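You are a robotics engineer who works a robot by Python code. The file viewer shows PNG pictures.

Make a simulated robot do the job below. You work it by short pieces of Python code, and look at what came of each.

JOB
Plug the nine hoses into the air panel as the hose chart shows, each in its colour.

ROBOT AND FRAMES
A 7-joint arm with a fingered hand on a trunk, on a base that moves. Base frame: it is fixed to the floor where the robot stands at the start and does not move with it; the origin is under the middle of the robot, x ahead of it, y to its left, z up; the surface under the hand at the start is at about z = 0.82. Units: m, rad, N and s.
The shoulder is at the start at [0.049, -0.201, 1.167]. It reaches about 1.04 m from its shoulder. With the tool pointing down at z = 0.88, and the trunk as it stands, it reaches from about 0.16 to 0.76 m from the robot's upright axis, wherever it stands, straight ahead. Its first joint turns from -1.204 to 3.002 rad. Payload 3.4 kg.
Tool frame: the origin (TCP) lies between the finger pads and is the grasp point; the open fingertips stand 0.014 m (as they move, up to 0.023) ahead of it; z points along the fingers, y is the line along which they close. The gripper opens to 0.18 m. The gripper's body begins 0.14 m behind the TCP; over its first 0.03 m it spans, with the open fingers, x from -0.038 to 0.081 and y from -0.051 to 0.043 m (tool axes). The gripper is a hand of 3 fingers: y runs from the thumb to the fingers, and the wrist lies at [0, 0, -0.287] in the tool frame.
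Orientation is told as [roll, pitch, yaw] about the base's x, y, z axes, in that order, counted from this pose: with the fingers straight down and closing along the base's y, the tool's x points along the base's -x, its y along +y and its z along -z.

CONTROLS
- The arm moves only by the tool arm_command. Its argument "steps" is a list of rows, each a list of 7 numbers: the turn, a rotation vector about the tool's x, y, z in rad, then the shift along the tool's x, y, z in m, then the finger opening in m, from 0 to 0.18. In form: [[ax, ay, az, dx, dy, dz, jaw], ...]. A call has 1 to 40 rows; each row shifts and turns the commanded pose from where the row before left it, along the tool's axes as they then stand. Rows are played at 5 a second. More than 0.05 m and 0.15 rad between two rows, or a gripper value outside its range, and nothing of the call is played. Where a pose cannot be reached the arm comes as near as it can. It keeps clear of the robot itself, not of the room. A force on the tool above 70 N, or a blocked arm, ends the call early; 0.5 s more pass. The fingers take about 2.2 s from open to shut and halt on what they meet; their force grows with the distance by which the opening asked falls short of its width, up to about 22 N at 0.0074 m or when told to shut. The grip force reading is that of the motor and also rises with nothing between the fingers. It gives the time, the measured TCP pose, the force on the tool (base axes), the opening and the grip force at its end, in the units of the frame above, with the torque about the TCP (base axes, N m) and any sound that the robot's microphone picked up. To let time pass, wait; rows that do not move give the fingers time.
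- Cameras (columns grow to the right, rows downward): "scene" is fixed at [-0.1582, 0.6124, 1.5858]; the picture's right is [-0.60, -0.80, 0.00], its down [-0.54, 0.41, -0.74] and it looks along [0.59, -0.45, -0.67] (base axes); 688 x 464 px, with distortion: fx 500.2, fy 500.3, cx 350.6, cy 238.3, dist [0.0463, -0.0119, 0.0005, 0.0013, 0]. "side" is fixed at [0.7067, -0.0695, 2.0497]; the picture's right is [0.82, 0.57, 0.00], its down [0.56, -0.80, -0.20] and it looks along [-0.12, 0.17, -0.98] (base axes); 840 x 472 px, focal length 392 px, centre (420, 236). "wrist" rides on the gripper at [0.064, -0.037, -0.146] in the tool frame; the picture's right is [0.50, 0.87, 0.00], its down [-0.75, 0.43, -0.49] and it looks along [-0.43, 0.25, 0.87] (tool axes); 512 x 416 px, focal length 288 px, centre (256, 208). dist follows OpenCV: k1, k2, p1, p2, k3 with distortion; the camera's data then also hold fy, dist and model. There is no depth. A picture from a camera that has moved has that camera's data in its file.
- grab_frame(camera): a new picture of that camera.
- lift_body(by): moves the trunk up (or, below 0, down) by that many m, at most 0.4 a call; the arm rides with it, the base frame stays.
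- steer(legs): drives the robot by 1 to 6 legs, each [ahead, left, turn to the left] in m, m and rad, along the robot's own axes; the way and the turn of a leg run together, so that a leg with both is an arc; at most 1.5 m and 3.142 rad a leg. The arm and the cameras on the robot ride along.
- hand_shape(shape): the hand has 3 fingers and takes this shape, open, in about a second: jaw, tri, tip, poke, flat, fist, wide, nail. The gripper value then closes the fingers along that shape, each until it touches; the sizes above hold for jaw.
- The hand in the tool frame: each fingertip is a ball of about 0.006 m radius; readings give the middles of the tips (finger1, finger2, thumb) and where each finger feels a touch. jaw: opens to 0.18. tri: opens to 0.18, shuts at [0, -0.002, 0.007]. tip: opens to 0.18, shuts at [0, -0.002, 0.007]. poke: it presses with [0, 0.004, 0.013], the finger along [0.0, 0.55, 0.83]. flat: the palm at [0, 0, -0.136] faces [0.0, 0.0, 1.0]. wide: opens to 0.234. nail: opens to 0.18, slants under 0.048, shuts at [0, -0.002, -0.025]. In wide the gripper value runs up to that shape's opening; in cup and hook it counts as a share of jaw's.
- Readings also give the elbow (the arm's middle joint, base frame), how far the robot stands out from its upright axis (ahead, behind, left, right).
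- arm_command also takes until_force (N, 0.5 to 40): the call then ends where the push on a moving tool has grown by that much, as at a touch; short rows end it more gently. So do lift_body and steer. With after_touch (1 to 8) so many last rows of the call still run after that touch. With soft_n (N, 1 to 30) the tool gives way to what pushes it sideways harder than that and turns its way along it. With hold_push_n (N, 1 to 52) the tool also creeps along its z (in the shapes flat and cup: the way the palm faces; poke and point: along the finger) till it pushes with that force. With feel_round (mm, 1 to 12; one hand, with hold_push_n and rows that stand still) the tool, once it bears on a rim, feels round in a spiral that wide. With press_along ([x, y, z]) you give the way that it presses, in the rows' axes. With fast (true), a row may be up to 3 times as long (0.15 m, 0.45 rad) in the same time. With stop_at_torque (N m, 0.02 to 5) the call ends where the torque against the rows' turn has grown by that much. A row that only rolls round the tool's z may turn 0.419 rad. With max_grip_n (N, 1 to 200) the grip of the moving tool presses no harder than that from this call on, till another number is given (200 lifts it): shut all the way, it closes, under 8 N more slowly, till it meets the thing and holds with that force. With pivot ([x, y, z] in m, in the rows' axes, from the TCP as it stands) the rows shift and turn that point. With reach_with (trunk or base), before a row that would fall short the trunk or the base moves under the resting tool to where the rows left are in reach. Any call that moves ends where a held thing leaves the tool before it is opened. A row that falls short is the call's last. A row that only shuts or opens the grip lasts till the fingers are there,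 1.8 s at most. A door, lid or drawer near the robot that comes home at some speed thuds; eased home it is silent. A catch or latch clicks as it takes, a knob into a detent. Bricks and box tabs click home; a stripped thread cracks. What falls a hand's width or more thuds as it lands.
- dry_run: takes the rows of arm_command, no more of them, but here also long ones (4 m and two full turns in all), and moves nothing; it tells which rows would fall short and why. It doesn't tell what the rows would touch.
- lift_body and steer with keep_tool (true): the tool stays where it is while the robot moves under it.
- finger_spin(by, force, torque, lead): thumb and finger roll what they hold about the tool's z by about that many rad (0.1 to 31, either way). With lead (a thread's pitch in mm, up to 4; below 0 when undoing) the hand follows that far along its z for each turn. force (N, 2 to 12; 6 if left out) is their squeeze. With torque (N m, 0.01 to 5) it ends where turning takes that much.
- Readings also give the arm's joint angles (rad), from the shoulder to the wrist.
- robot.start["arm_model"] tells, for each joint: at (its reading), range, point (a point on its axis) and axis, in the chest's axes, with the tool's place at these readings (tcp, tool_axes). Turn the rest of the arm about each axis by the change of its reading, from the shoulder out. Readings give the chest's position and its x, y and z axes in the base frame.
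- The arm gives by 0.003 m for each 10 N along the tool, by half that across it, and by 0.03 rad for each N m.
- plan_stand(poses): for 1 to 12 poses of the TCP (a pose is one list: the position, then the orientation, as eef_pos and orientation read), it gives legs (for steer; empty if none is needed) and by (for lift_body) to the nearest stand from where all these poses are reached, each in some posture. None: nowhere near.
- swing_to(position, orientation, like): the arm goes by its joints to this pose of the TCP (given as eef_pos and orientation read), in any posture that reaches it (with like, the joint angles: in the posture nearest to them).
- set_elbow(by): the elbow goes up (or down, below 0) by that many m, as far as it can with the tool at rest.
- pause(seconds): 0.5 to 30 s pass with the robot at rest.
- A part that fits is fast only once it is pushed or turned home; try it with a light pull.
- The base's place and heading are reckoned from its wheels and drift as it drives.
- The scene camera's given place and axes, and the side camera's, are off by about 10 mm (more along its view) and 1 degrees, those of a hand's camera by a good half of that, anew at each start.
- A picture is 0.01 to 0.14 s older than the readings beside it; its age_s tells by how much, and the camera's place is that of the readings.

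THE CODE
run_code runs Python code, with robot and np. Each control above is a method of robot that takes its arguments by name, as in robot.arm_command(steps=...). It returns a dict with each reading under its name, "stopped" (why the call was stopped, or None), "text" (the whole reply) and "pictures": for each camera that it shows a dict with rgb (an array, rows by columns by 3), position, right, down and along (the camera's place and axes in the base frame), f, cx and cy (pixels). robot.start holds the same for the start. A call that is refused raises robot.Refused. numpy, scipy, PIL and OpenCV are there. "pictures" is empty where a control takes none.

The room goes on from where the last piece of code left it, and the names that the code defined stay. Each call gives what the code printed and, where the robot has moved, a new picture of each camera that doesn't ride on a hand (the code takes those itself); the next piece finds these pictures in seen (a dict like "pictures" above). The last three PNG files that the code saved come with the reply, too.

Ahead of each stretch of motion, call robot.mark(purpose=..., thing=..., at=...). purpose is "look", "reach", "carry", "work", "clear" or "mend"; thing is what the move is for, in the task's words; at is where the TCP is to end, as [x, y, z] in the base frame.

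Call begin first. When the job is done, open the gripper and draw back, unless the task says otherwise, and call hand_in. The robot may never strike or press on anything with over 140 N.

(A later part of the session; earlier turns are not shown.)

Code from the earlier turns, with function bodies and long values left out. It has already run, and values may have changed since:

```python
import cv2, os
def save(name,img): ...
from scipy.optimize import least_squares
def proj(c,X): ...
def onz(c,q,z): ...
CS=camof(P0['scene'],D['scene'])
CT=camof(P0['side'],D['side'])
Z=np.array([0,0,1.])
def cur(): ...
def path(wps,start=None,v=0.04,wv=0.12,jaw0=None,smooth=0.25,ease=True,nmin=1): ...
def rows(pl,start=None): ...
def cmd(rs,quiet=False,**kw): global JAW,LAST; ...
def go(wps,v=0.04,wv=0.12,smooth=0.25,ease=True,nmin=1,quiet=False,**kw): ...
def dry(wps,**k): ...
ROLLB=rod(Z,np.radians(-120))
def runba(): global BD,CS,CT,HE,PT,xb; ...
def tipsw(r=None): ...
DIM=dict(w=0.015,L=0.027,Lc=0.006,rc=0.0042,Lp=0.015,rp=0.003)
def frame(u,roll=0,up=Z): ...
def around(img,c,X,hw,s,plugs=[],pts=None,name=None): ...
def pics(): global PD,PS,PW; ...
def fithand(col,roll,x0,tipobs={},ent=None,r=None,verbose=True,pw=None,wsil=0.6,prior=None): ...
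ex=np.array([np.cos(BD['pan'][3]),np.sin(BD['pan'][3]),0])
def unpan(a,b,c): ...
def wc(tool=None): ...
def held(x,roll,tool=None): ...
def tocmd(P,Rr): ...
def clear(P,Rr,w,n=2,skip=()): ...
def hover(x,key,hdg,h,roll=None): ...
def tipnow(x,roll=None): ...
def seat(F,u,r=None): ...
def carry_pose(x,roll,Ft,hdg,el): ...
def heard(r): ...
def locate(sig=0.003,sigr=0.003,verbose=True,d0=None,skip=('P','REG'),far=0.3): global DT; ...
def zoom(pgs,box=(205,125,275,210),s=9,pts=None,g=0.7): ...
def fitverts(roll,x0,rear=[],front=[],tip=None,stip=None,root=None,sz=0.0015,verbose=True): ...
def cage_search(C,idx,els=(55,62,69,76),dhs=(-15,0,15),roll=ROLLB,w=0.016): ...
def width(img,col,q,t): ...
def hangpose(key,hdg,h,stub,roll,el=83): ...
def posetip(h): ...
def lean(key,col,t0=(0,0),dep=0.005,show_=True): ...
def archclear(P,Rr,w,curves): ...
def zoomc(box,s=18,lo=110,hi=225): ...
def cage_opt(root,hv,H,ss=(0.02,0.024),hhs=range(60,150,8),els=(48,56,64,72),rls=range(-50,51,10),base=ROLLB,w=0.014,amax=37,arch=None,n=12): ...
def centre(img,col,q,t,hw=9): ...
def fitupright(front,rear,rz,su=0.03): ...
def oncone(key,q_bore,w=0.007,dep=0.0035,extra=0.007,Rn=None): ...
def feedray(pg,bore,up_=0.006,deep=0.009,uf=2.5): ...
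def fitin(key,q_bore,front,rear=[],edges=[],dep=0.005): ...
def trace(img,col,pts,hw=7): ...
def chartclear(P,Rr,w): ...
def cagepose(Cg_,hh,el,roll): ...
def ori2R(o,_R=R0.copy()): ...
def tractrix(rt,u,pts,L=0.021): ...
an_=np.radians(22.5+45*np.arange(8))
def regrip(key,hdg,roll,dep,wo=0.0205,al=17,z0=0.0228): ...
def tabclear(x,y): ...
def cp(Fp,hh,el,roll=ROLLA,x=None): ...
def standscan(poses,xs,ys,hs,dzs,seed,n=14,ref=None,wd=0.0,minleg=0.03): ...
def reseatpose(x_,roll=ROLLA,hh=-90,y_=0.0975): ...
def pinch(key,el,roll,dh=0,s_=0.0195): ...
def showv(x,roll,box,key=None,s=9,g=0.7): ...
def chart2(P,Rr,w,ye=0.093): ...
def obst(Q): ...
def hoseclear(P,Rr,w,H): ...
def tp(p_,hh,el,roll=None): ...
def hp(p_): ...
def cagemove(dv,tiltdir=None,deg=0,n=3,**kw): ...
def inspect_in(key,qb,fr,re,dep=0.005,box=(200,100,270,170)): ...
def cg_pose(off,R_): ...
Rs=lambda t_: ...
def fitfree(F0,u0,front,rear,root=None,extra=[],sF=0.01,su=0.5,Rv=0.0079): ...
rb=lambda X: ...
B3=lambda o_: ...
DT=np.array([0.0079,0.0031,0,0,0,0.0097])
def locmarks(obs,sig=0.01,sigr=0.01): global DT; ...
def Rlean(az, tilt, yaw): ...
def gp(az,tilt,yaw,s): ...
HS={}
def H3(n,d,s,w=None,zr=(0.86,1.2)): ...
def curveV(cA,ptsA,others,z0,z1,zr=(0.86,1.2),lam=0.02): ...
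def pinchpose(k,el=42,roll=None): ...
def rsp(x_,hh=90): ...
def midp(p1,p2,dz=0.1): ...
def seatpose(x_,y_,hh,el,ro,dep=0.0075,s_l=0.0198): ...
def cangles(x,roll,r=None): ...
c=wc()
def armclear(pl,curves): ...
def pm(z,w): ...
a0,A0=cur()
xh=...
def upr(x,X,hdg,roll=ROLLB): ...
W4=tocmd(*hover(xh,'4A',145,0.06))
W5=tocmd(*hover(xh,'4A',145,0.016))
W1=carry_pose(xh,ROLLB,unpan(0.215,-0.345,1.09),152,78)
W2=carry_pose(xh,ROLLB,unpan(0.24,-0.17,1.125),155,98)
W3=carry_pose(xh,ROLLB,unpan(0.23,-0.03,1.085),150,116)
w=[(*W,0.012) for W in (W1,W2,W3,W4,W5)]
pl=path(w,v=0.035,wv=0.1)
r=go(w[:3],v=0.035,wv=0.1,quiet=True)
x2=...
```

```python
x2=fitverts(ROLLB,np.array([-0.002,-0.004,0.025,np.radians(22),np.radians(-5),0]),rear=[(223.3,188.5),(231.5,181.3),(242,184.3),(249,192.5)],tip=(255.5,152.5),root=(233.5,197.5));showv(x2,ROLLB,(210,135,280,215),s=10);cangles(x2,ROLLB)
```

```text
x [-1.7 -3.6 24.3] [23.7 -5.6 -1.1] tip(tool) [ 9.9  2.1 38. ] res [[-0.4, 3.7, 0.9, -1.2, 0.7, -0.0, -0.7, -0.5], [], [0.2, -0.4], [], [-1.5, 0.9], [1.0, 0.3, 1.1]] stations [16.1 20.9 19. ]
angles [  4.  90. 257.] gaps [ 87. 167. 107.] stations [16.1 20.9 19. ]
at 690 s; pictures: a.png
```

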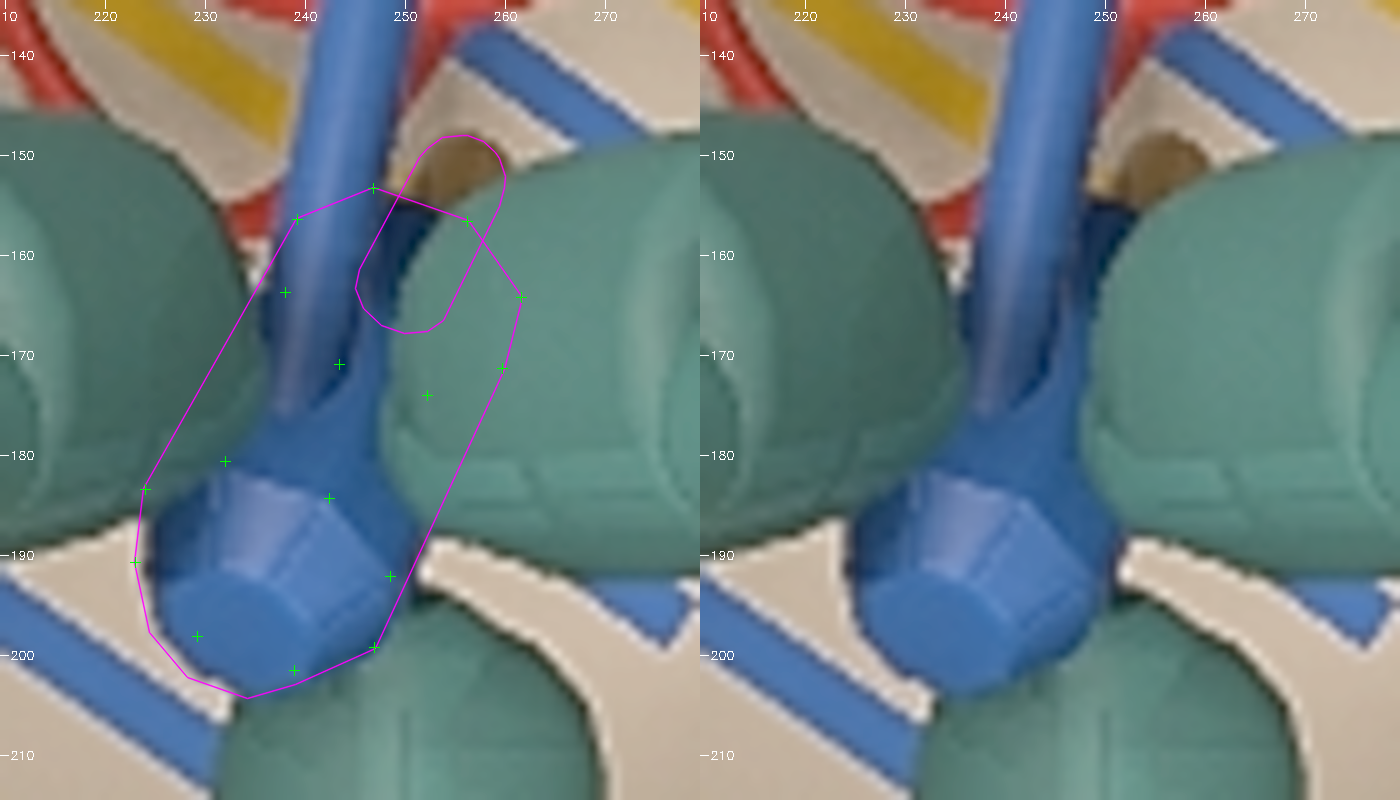

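```python
xh=x2;o=locate(far=0.45);print(o, proj(wc(),PT['s2']))
HD=155
for hgt in (0.016,-0.0105):
    P_,R_=hover(xh,'4A',HD,hgt);print(clear(P_,R_,0.016,1,skip=('4A',))[0],archclear(P_,R_,0.016,HS))
W4=tocmd(*hover(xh,'4A',HD,0.07));W5=tocmd(*hover(xh,'4A',HD,0.016))
w=[(W4[0]+ex*0.008,W4[1],0.012),(*W5,0.012)]
r=dry(w,v=0.025,wv=0.1);assert 'every row' in r['text']
r=go(w,v=0.025,wv=0.1,quiet=True);print(r['gripper_width'],r['grasp_force'],r['contact_force'],r['fingertips'],[l for l in r['text'].split('\n') if 'touch' in l],r['joint angles'],r['stopped'])
pics();locate();showv(xh,ROLLB,(215,115,295,215),key='4A',s=8)
save('b.png',np.hstack([around(PS['rgb'],CS,unpan(0.16,-0.1,0.97),80,5),around(PD['rgb'],CT,unpan(0.16,-0.1,0.97),80,5)]))
save('c.png',cv2.resize(PW['rgb'],None,fx=2,fy=2,interpolation=cv2.INTER_CUBIC))
```

```text
DT [ 0.6  2.5 -0.   0.1  0.   7. ] {'4A': 0.0}
{'4A': array([361.9133,  58.5376])} [375.5113 148.8287]
(27.5, '3A', 'f1', 6) (0.032, '3A', 7)
(12.5, '3A', 'f1', 9) (0.018, '3A', 9)
10 every row is in reach
fingertips at the last pose, as now bent (base frame): [[0.616, 0.156, 0.932], [0.631, 0.163, 0.937], [0.626, 0.141, 0.935]]
0.0149 3.2 [0.2, -0.2, 0.5] [[0.007, 0.0048, 0.0048], [-0.0094, 0.0089, 0.0075], [-0.0001, -0.0138, 0.007]] ['touch: [-, [-0.0079, 0.0049, 0.0076], [-0.0025, -0.0084, 0.0074]]'] [1.592, 0.421, -1.93, 2.112, 1.066, -1.553, 0.466] None
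DT [-1.6  2.3 -0.1 -0.   0.   7. ] {'4A': 0.0}
at 692 s; pictures: scene, side, a.png, b.png, c.png
```

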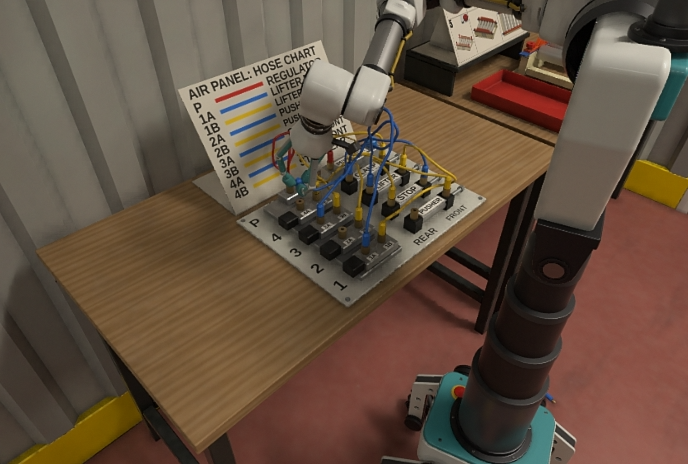

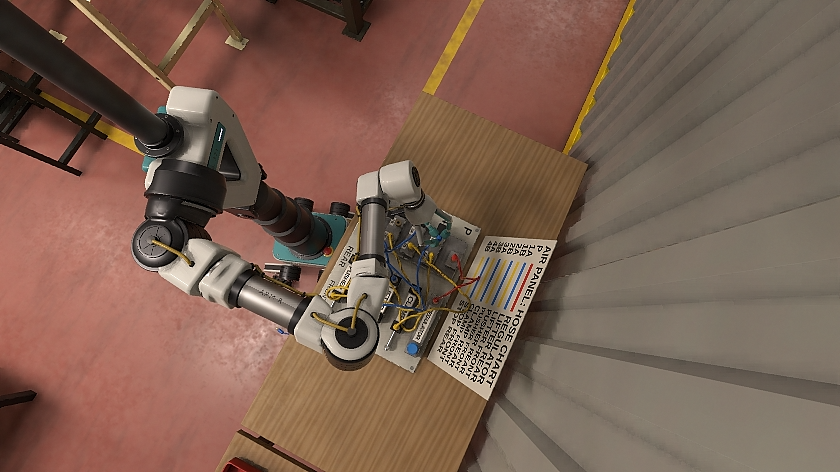

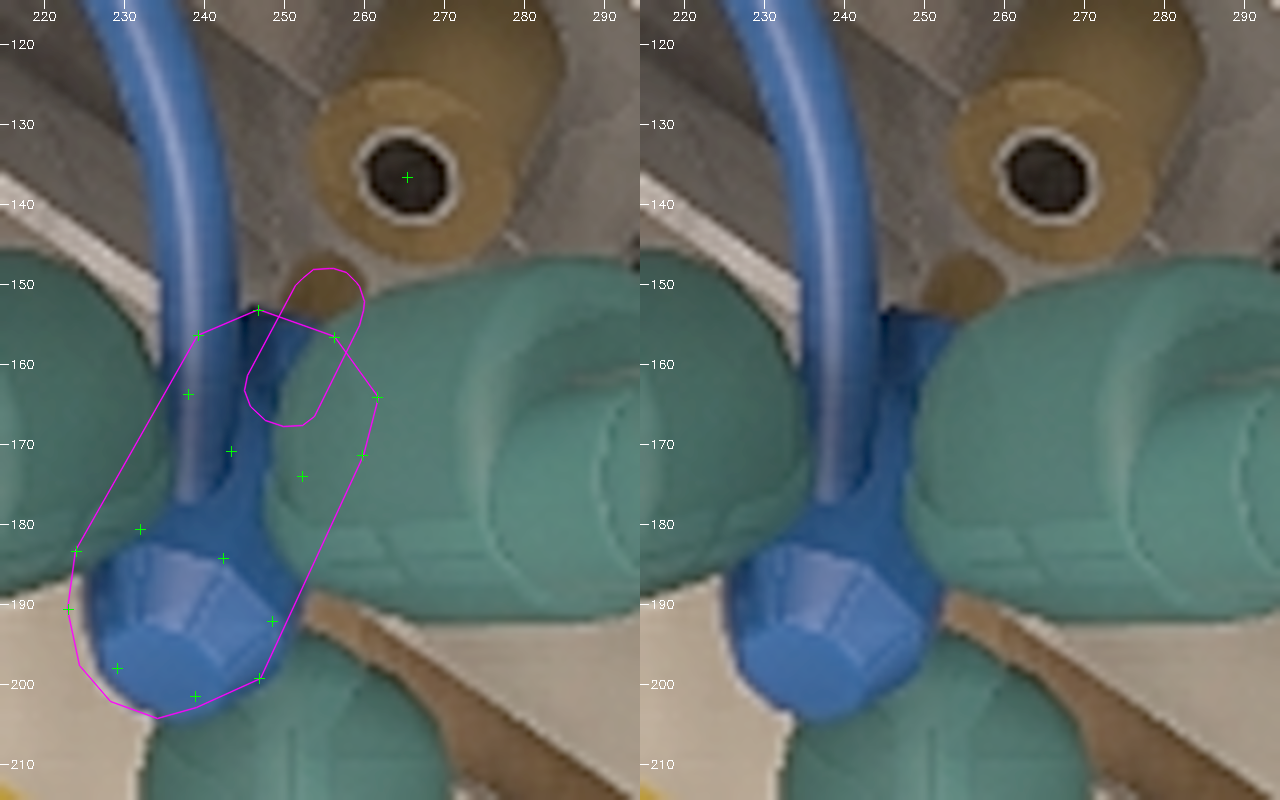

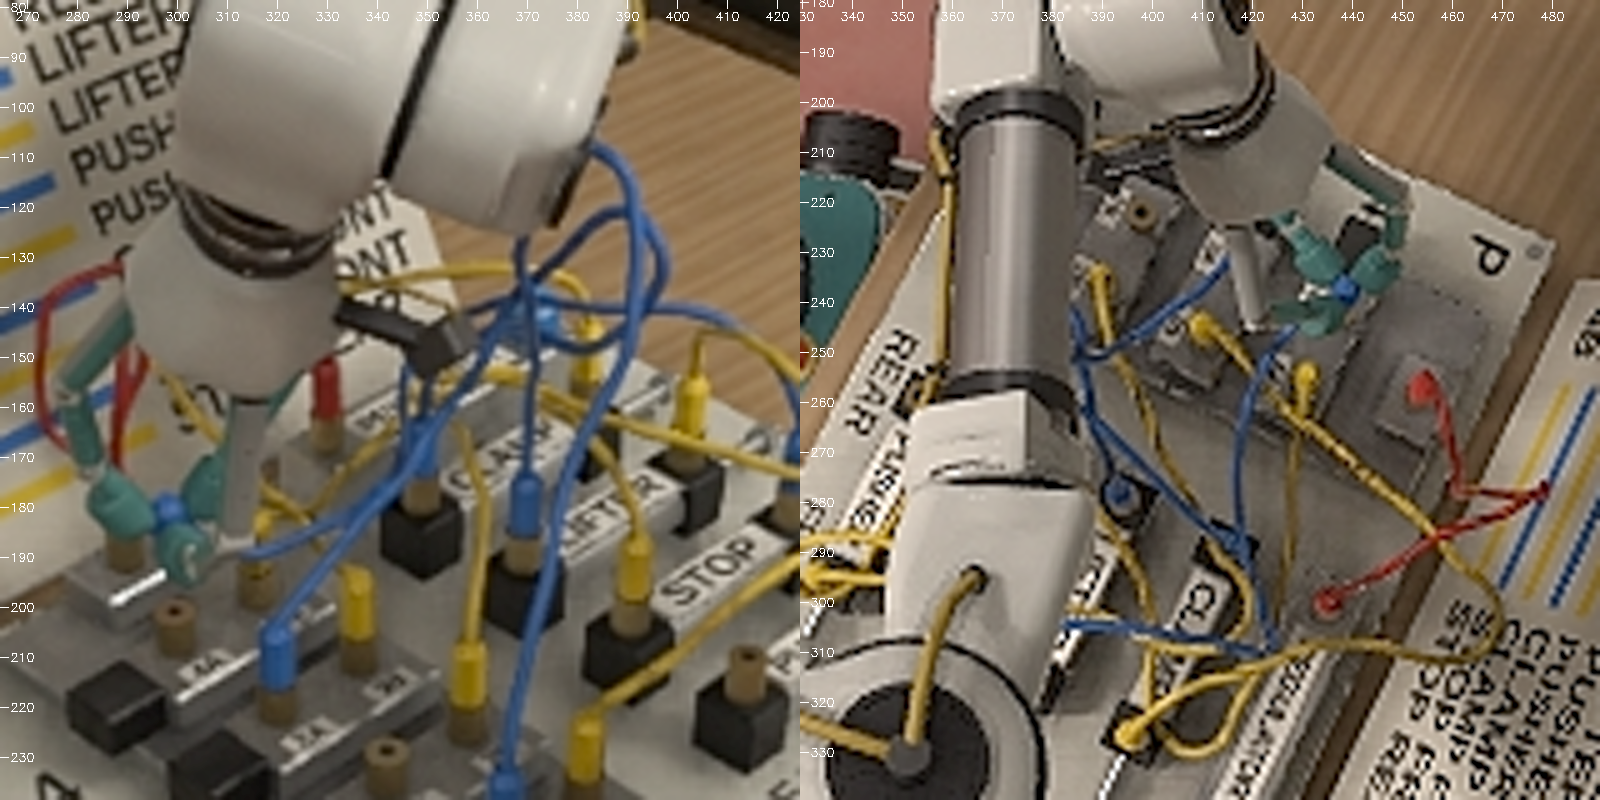

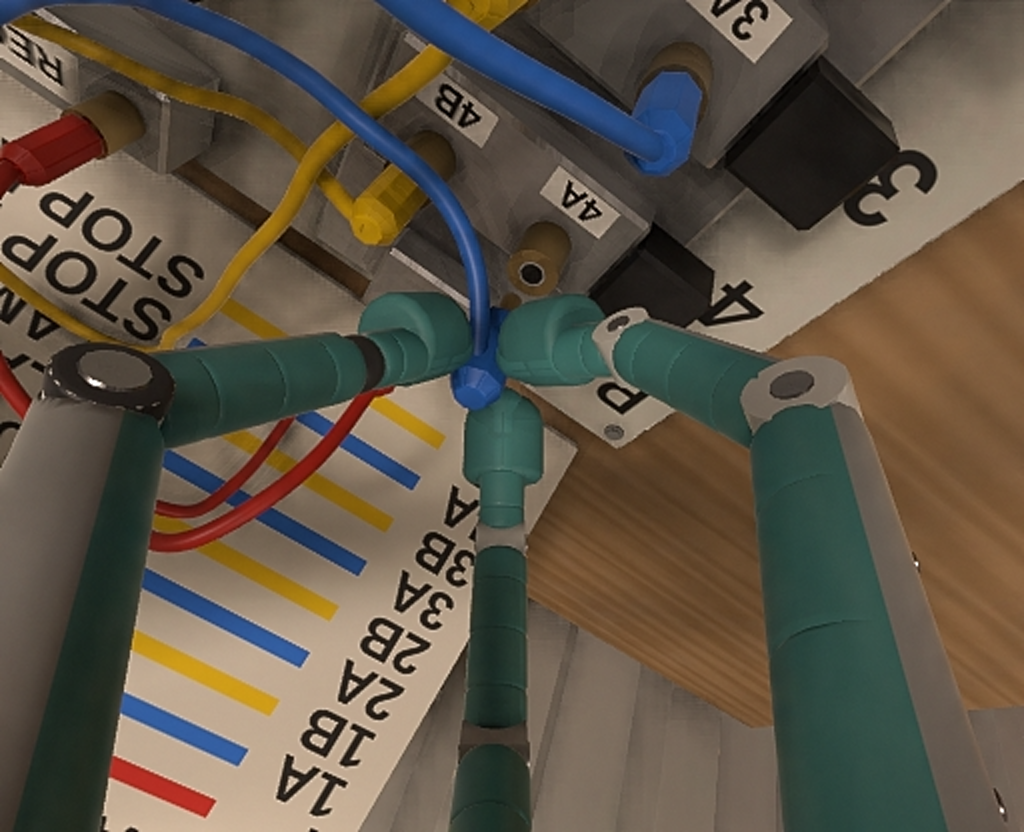

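```python
xh=fitverts(ROLLB,xh,rear=[(225,189),(232,182.7),(242.7,184.7),(249.5,192.5)],front=[(246.5,152.8)],tip=(255,151.3),root=(235,198));cangles(xh,ROLLB)
robot.mark(purpose='work',thing='push the plug into socket 4A',at=[float(v) for v in tocmd(*hover(xh,'4A',HD,-0.017))[0]])
r=go([(*tocmd(*hover(xh,'4A',HD,0.003)),0.012)],v=0.005,wv=0.05,ease=False,nmin=3,quiet=True);print(r['contact_force'],r['fingertips'])
pics();locate();print('tip',((tipnow(xh)-PT['4A'])*1000).round(1));showv(xh,ROLLB,(215,125,285,210),key='4A',s=10)
```

```text
x [-2.  -4.1 23.7] [23.6 -8.7 -8. ] tip(tool) [10.8  1.3 37.3] res [[-0.1, -4.6, 0.1, -0.2, 0.0, 0.6, 0.9, -0.5], [-1.5, 1.0], [0.6, -0.4], [], [-0.8, 2.3], [0.3, 0.3, 1.9]] stations [15.8 19.9 18. ]
angles [  1.  93. 255.] gaps [ 92. 162. 107.] stations [15.8 19.9 18. ]
[0.6, 0.7, 0.4] [[0.007, 0.0048, 0.0048], [-0.0094, 0.0089, 0.0075], [-0.0001, -0.0138, 0.007]]
no sockets
tip [-1.4  1.4  2.9]
at 694 s; pictures: scene, side, a.png
```

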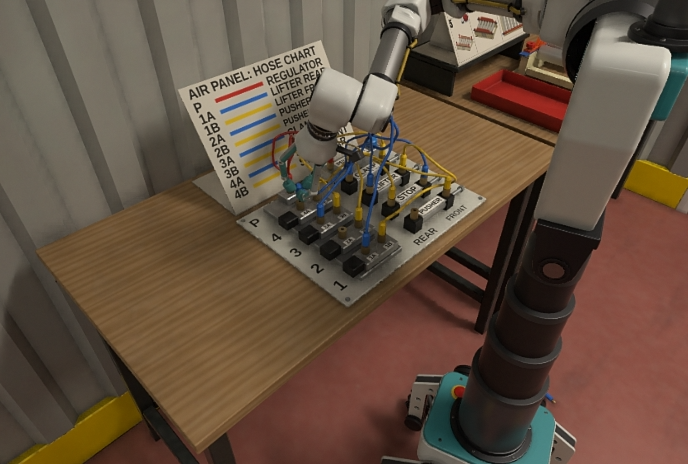

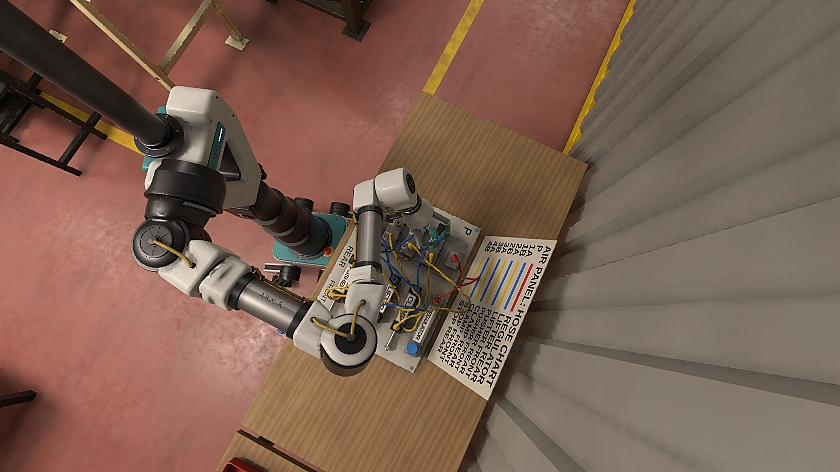

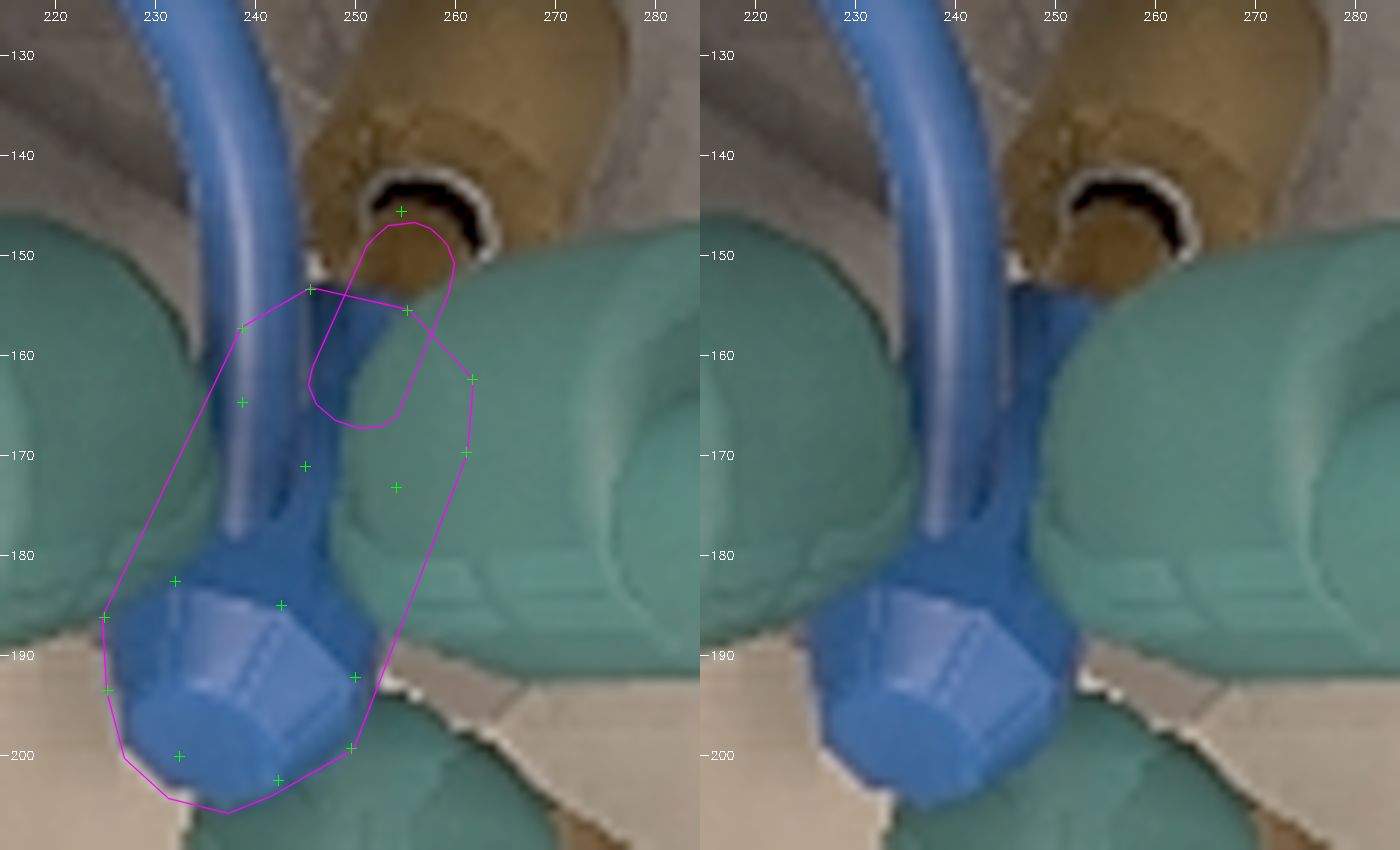

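```python
locmarks({'4A':(257.2,148.3)});e=tipnow(xh)-PT['4A'];print('tip',(e*1000).round(1))
assert np.linalg.norm(e[:2])<0.001
a0,A0=cur();c=np.r_[-e[:2],0]
pl=[(a0+c-Z*d,A0,0.012) for d in (0.001,0.0035,0.006,0.0085,0.011)]
r=cmd(rows(pl),until_force=4,quiet=True);print('tip',((tipnow(xh)-PT['4A'])*1000).round(1),r['contact_force'],r['stopped'],r['fingertips'],heard(r))
pics();showv(xh,ROLLB,(215,125,285,210),key='4A',s=10)
```

```text
DT [-2.  -0.2 -0.  -0.   0.   7. ] [[-0.0, -0.0]]
tip [-1.8 -1.1  3. ]
Traceback (most recent call last):
  File "code400", line 2, in <module>
    assert np.linalg.norm(e[:2])<0.001
           ^^^^^^^^^^^^^^^^^^^^^^^^^^^
AssertionError
at 694 s; pictures: none, as the robot has not moved
```

```python
pg=held(xh,ROLLB)
save('b.png',np.hstack([around(PS['rgb'],CS,PT['4A']+Z*0.01,16,22,[pg],[PT['4A']]),around(PS['rgb'],CS,PT['4A']+Z*0.01,16,22)]))
T_=tipnow(xh);print(proj(wc(),[T_+Z*0.0025,T_,T_-Z*0.003,PT['4A']]))
zoomc((242,132,274,164),s=22,lo=20,hi=160)
save('a.png',np.hstack([around(PS['rgb'],CS,PT['4A']+Z*0.01,16,22,[pg],[PT['4A']]),around(PS['rgb'],CS,PT['4A']+Z*0.01,16,22)]))
```

```text
[[255.4615 151.0221]
 [256.4882 148.6183]
 [257.6979 145.7863]
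 [257.199  148.2981]]
at 694 s; pictures: b.png, a.png
```

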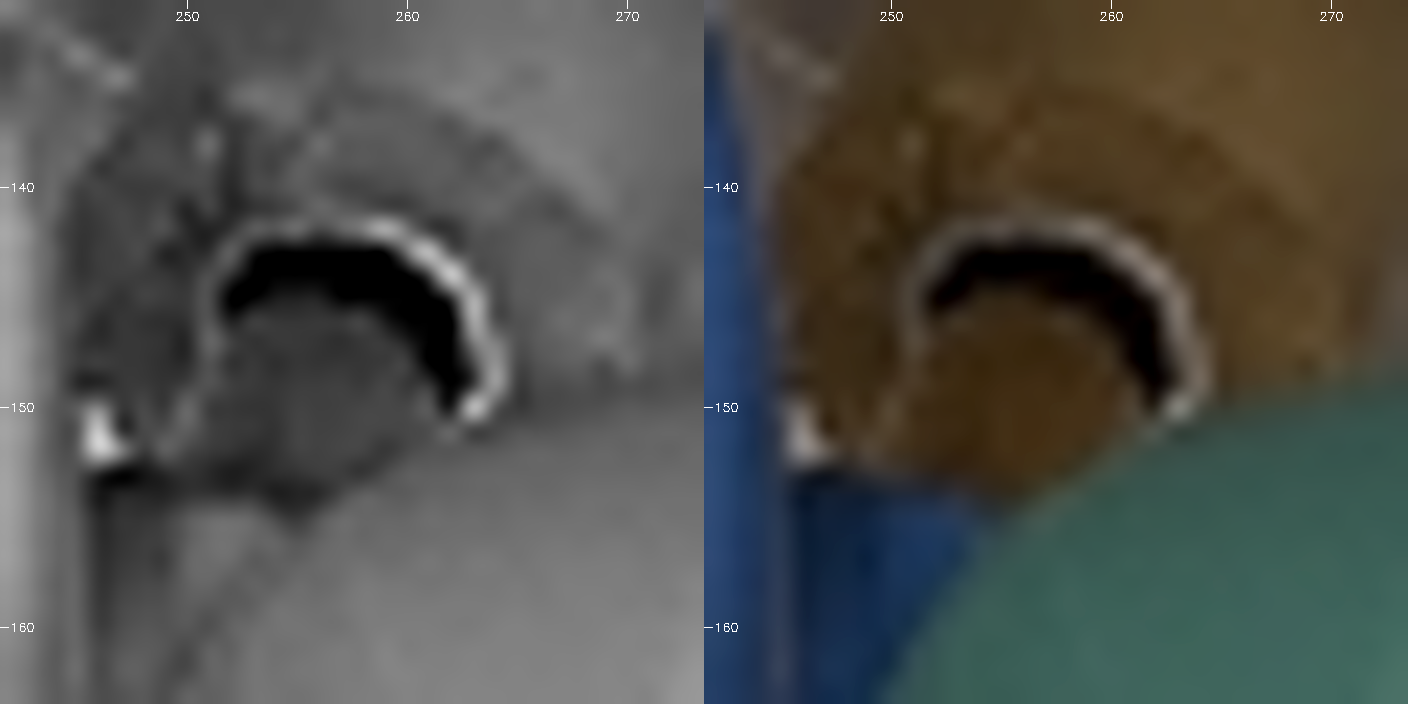

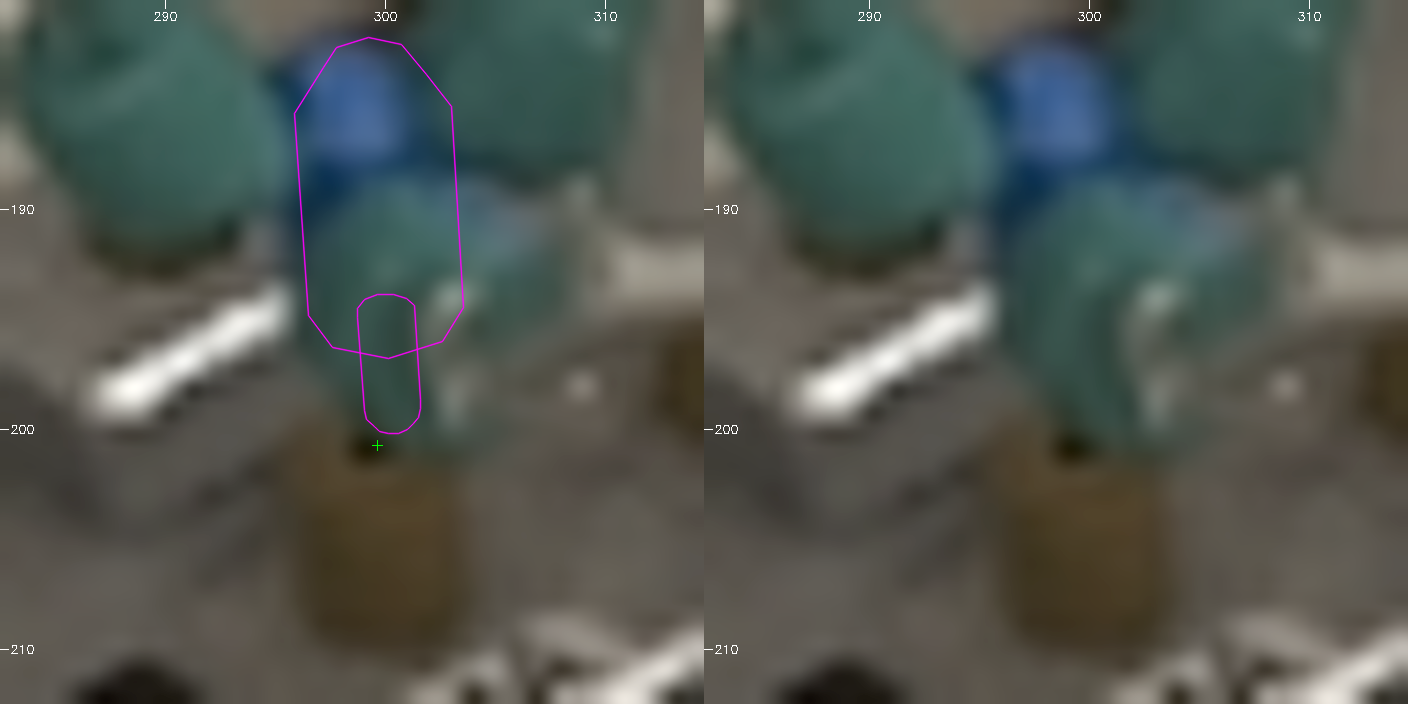

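```python
a0,A0=cur();c=np.r_[-e[:2]*0.85,0]
pl=[(a0+c-Z*d,A0,0.012) for d in (0.0003,0.002,0.0045,0.007,0.009,0.011)]
r=cmd(rows(pl),until_force=4,quiet=True);print('tip',((tipnow(xh)-PT['4A'])*1000).round(1),r['contact_force'],r['stopped'],r['fingertips'],heard(r))
pics();showv(xh,ROLLB,(215,125,285,210),key='4A',s=10)
```

```text
tip [ 0.2 -0.1 -0.9] [0.2, 0.6, 2.5] stopped in row 5: the force on the tool changed by as much as was asked; the commanded pose now lies on the row's line, as far along as the tool got [[0.0066, 0.0039, 0.0056], [-0.0094, 0.0089, 0.0075], [-0.0005, -0.0133, 0.0061]] []
at 695 s; pictures: scene, side, a.png
```

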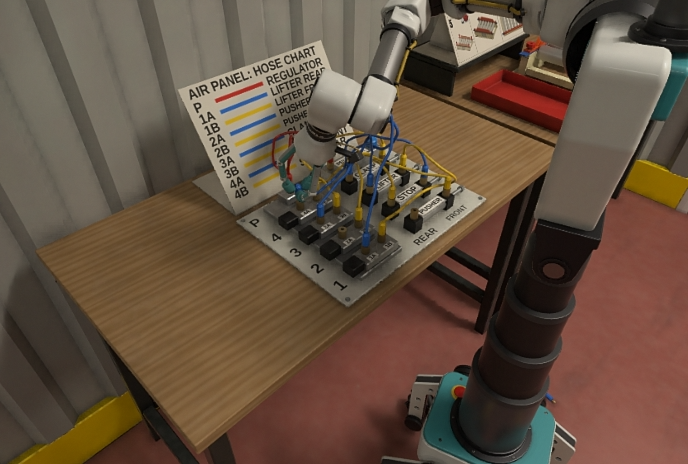

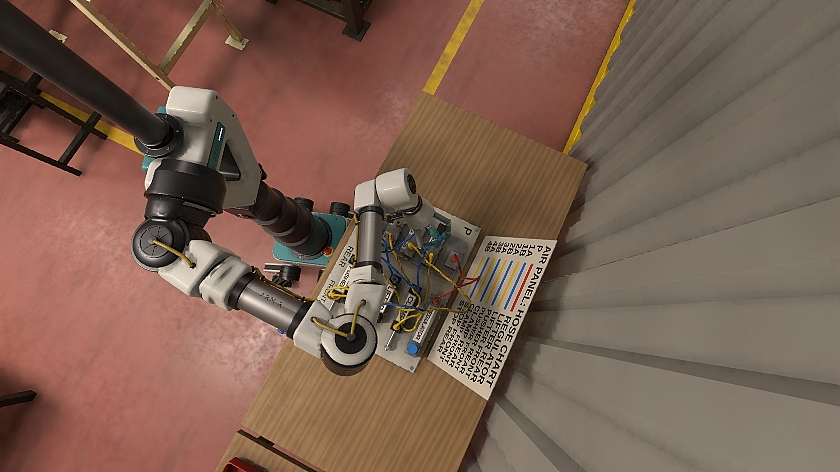

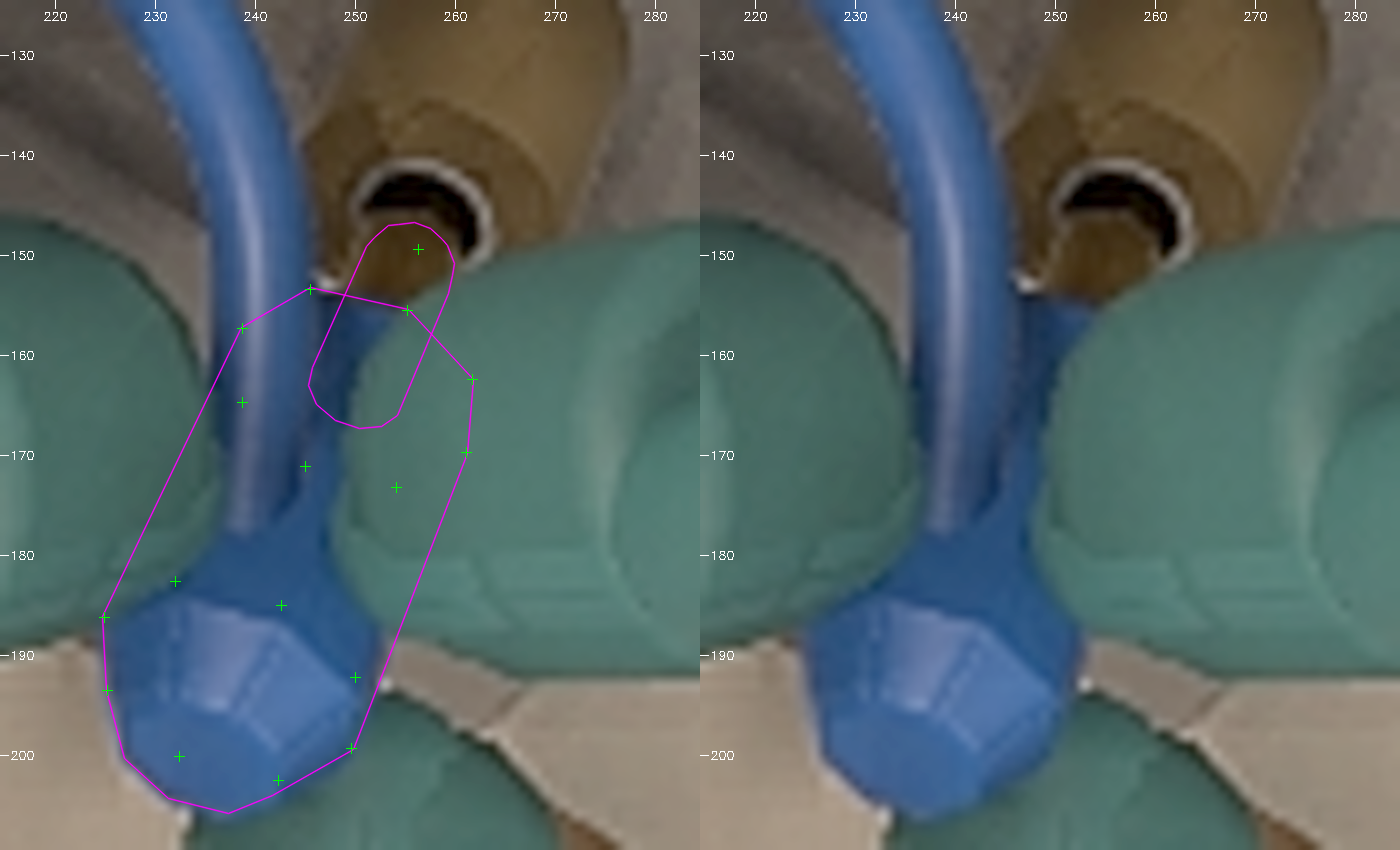

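```python
zoomc((242,132,274,164),s=22,lo=20,hi=160)
z=PT['4A'][2];d_=onz(wc(),(256.9,147.7),z)-onz(wc(),(255.2,150.7),z);print(d_*1000)
x3=fitverts(ROLLB,xh,rear=[(225,188.5),(232,184.2),(243,186.7),(249.5,194)],front=[(246.3,153.8)],tip=None,root=(235,199.5));print(((tipnow(x3)-PT['4A'])*1000).round(1),DIM)
```

```text
[-2.7631 -0.7933  0.    ]
x [-1.8 -4.3 23.5] [ 25.4 -10.   -7.2] tip(tool) [11.4  1.5 36.8] res [[0.0, -1.7, 0.2, 0.0, -0.6, 0.3, 0.7, -0.3], [-0.4, 0.1], [], [], [-0.9, 2.2], [-0.6, -0.4, 1.9]] stations [14.8 20.  18.6]
[-0.6  0.  -0.8] {'w': np.float64(0.014581650015456412), 'L': np.float64(0.025280328483733728), 'Lc': np.float64(0.0055727455508121125), 'rc': np.float64(0.004626227261083632), 'Lp': 0.015, 'rp': 0.003}
at 695 s; pictures: b.png
```

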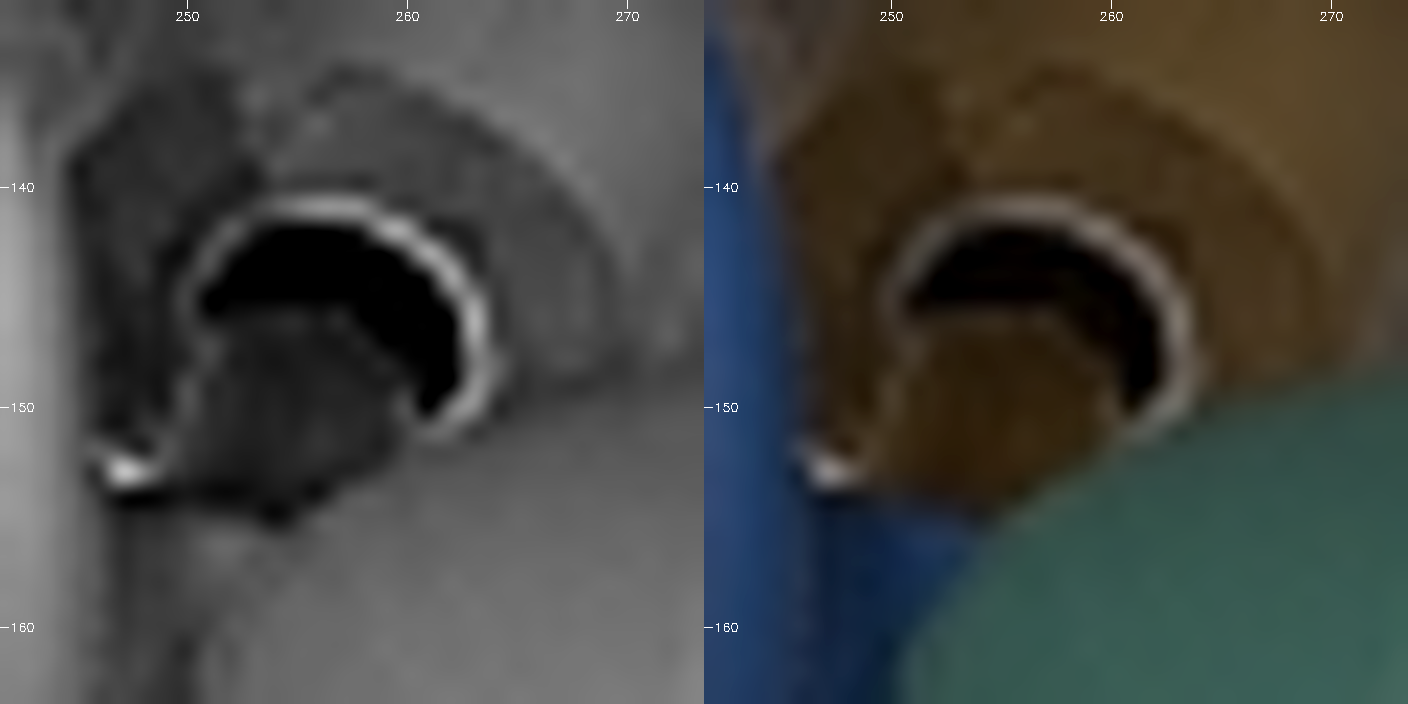

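```python
xh=x3;a0,A0=cur();c=np.array([-0.0021,-0.0006,0])
pl=[(a0+Z*0.002,A0,0.012),(a0+c+Z*0.002,A0,0.012)]+[(a0+c-Z*d,A0,0.012) for d in (-0.001,0.001,0.003,0.005,0.0072)]
r=cmd(rows(pl),until_force=4,quiet=True);print('tip',((tipnow(xh)-PT['4A'])*1000).round(1),r['contact_force'],r['stopped'],r['fingertips'],heard(r))
pics();showv(xh,ROLLB,(215,125,285,210),key='4A',s=10)
```

```text
tip [-2.7  0.1 -4.3] [0.2, -0.3, 1.4] stopped in row 7: the force on the tool changed by as much as was asked; the commanded pose now lies on the row's line, as far along as the tool got [[0.0066, 0.0036, 0.0051], [-0.0098, 0.0108, 0.0076], [-0.0003, -0.0135, 0.0067]] []
at 698 s; pictures: scene, side, a.png
```

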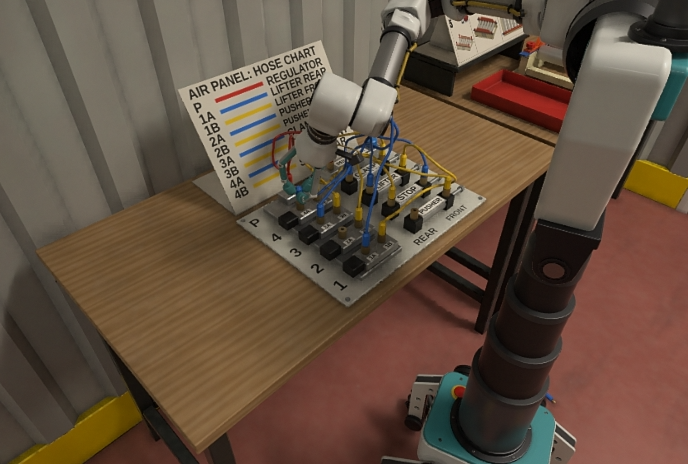

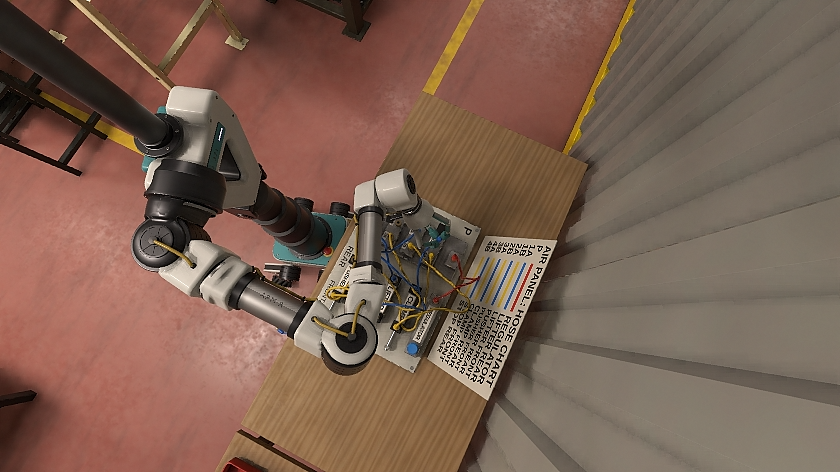

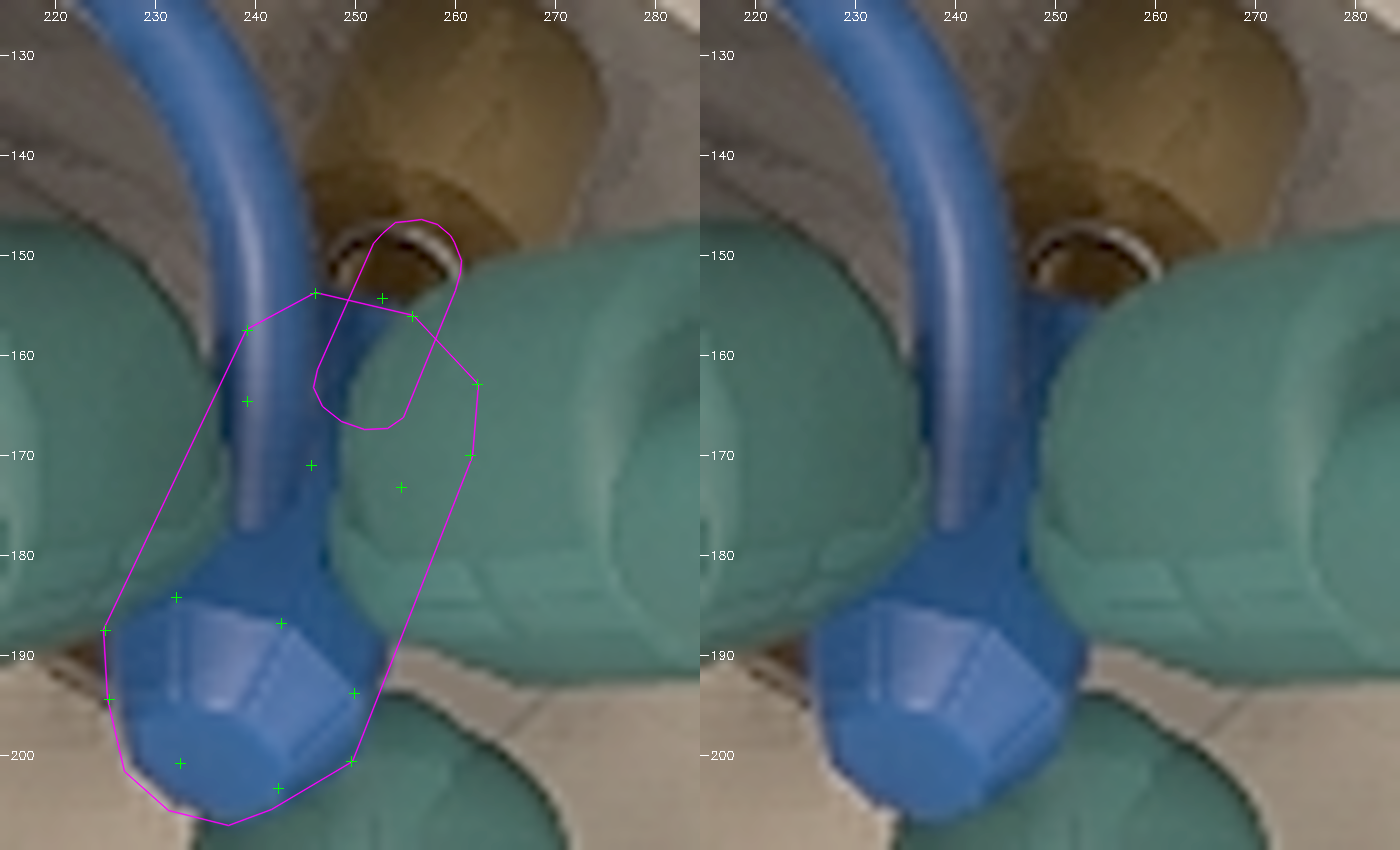

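```python
locmarks({'4A':(254.2,152.8)})
def fitin(key,rear,front,root=None,dep0=0.004):
    c=wc();S=PT[key];best=None;tp=tipsw()+DT[:3]
    def mk(y):
        u=np.array([y[0],y[1],-1.]);u/=np.linalg.norm(u);return S-u*(0.015-y[2]),u
    def f(y,parts=False):
        F,u=mk(y);_,e1,e2=frame(u,y[3],np.array([1.,0,0]));rg=0.0078*(np.outer(np.cos(an_),e1)+np.outer(np.sin(an_),e2));o=[]
        for Q,L in ((proj(c,F+rg),front),(proj(c,F-u*0.0253+rg),rear)):
            o+=[(Q[np.linalg.norm(Q-q,axis=1).argmin()]-q)/0.5 for q in L]
        if root is not None:o.append((proj(c,F-u*0.031)-root)/1.0)
        o.append(np.array([(y[2]-dep0)/0.002]));return o if parts else np.concatenate(o)
    for sp in (-0.3,-0.1,0.1,0.3):
        s=least_squares(f,[0,0,dep0,sp],x_scale=[.03,.03,.001,.1],loss='soft_l1')
        if best is None or s.cost<best.cost:best=s
    F,u=mk(best.x);print('depth',round(best.x[2]*1000,1),'u',u.round(3),'res',[o.round(1).tolist() for o in f(best.x,True)]);seat(F-DT[:3],u);print(np.linalg.norm(np.cross(tp-F,u),axis=1).round(4))
    return F,u,best.x[3],np.array([1.,0,0])
pg=fitin('4A',[(225.5,189),(232,184.4),(243.3,187),(250.5,194.5)],[(246.5,154)],(236,200.3),0.0035)
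zoom([pg],box=(215,125,285,210),s=10)
```

```text
DT [-0.3 -0.   0.   0.  -0.   7. ] [[-0.0, 0.0]]
depth 4.6 u [-0.022 -0.032 -0.999] res [[-2.1, 0.2], [-0.1, -1.9], [1.3, 0.6], [-0.1, 0.4], [0.0, -1.0], [-1.1, 1.8], [0.5]]
  s [15.7 20.5 18. ] d [ -4.7  11.6 -12.1] lat [10.2  4.  -6.6]
[0.0112 0.0123 0.0138]
at 698 s; pictures: a.png
```

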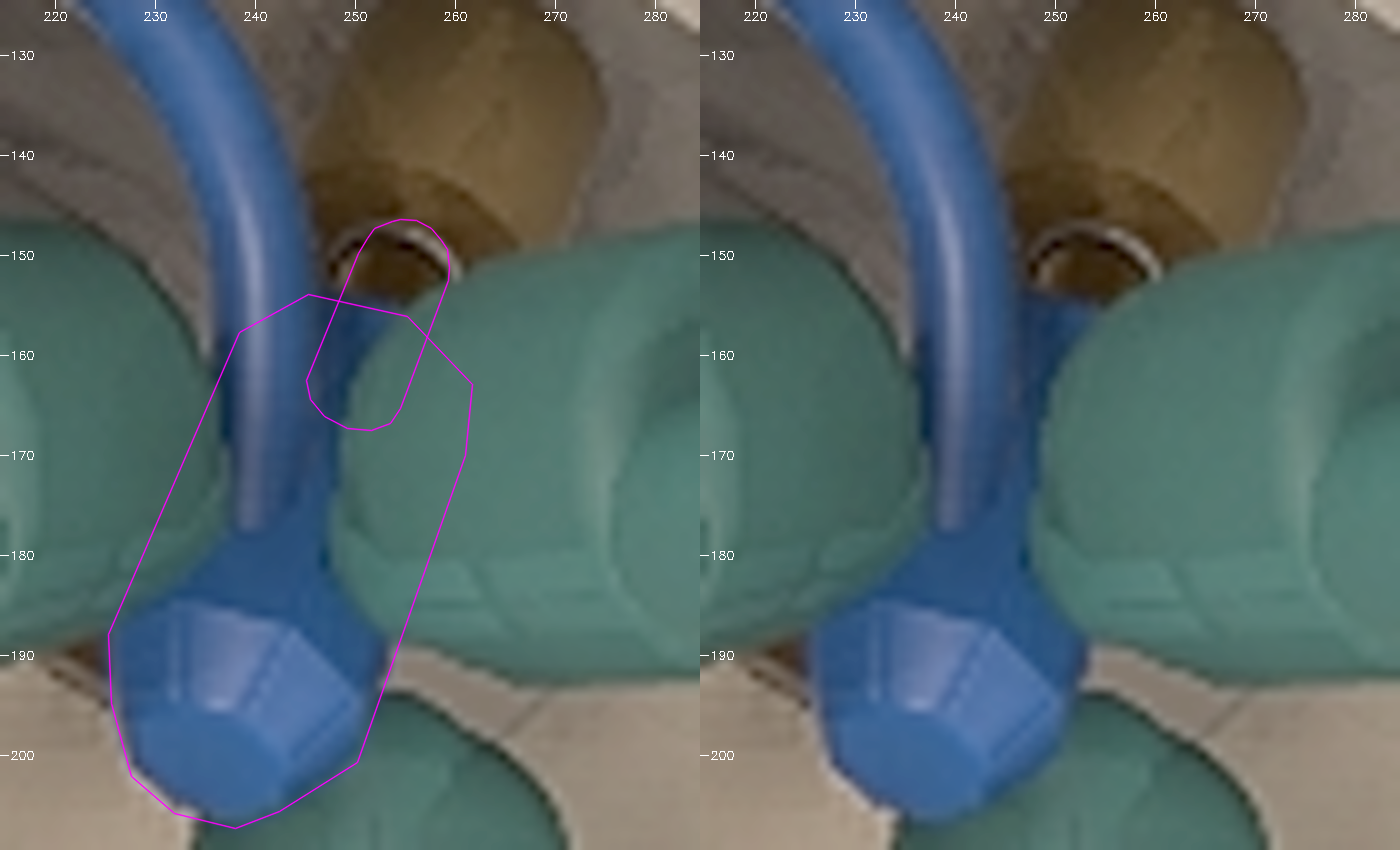

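```python
a0,A0=cur();c=np.array([-0.0004,-0.0006,0])
pl=[(a0+c-Z*d,A0,0.008) for d in (0.001,0.003,0.005,0.007,0.0085)]
r=cmd(rows(pl),until_force=7,max_grip_n=8,quiet=True);print(((cur()[0]-a0)*1000).round(1),r['contact_force'],r['stopped'],r['fingertips'],r['grasp_force'],[l for l in r['text'].split('\n') if 'touch' in l],heard(r))
pics();zoom([],box=(215,125,285,215),s=10,pts=[PT['4A']])
save('b.png',np.hstack([around(PS['rgb'],CS,PT['4A']+Z*0.01,20,18),around(PD['rgb'],CT,PT['4A']+Z*0.01,20,18)]))
```

```text
[ 0.  -0.9 -4.8] [-1.4, -0.3, 7.9] None [[0.0058, 0.0031, 0.0059], [-0.0088, 0.0097, 0.0067], [-0.0004, -0.0112, 0.0069]] 8.1 ['touch: [[0.0018, 0.0014, 0.0074], [-0.0073, 0.0061, 0.0056], [-0.0013, -0.0077, 0.0071]]'] []
at 699 s; pictures: scene, side, a.png, b.png
```

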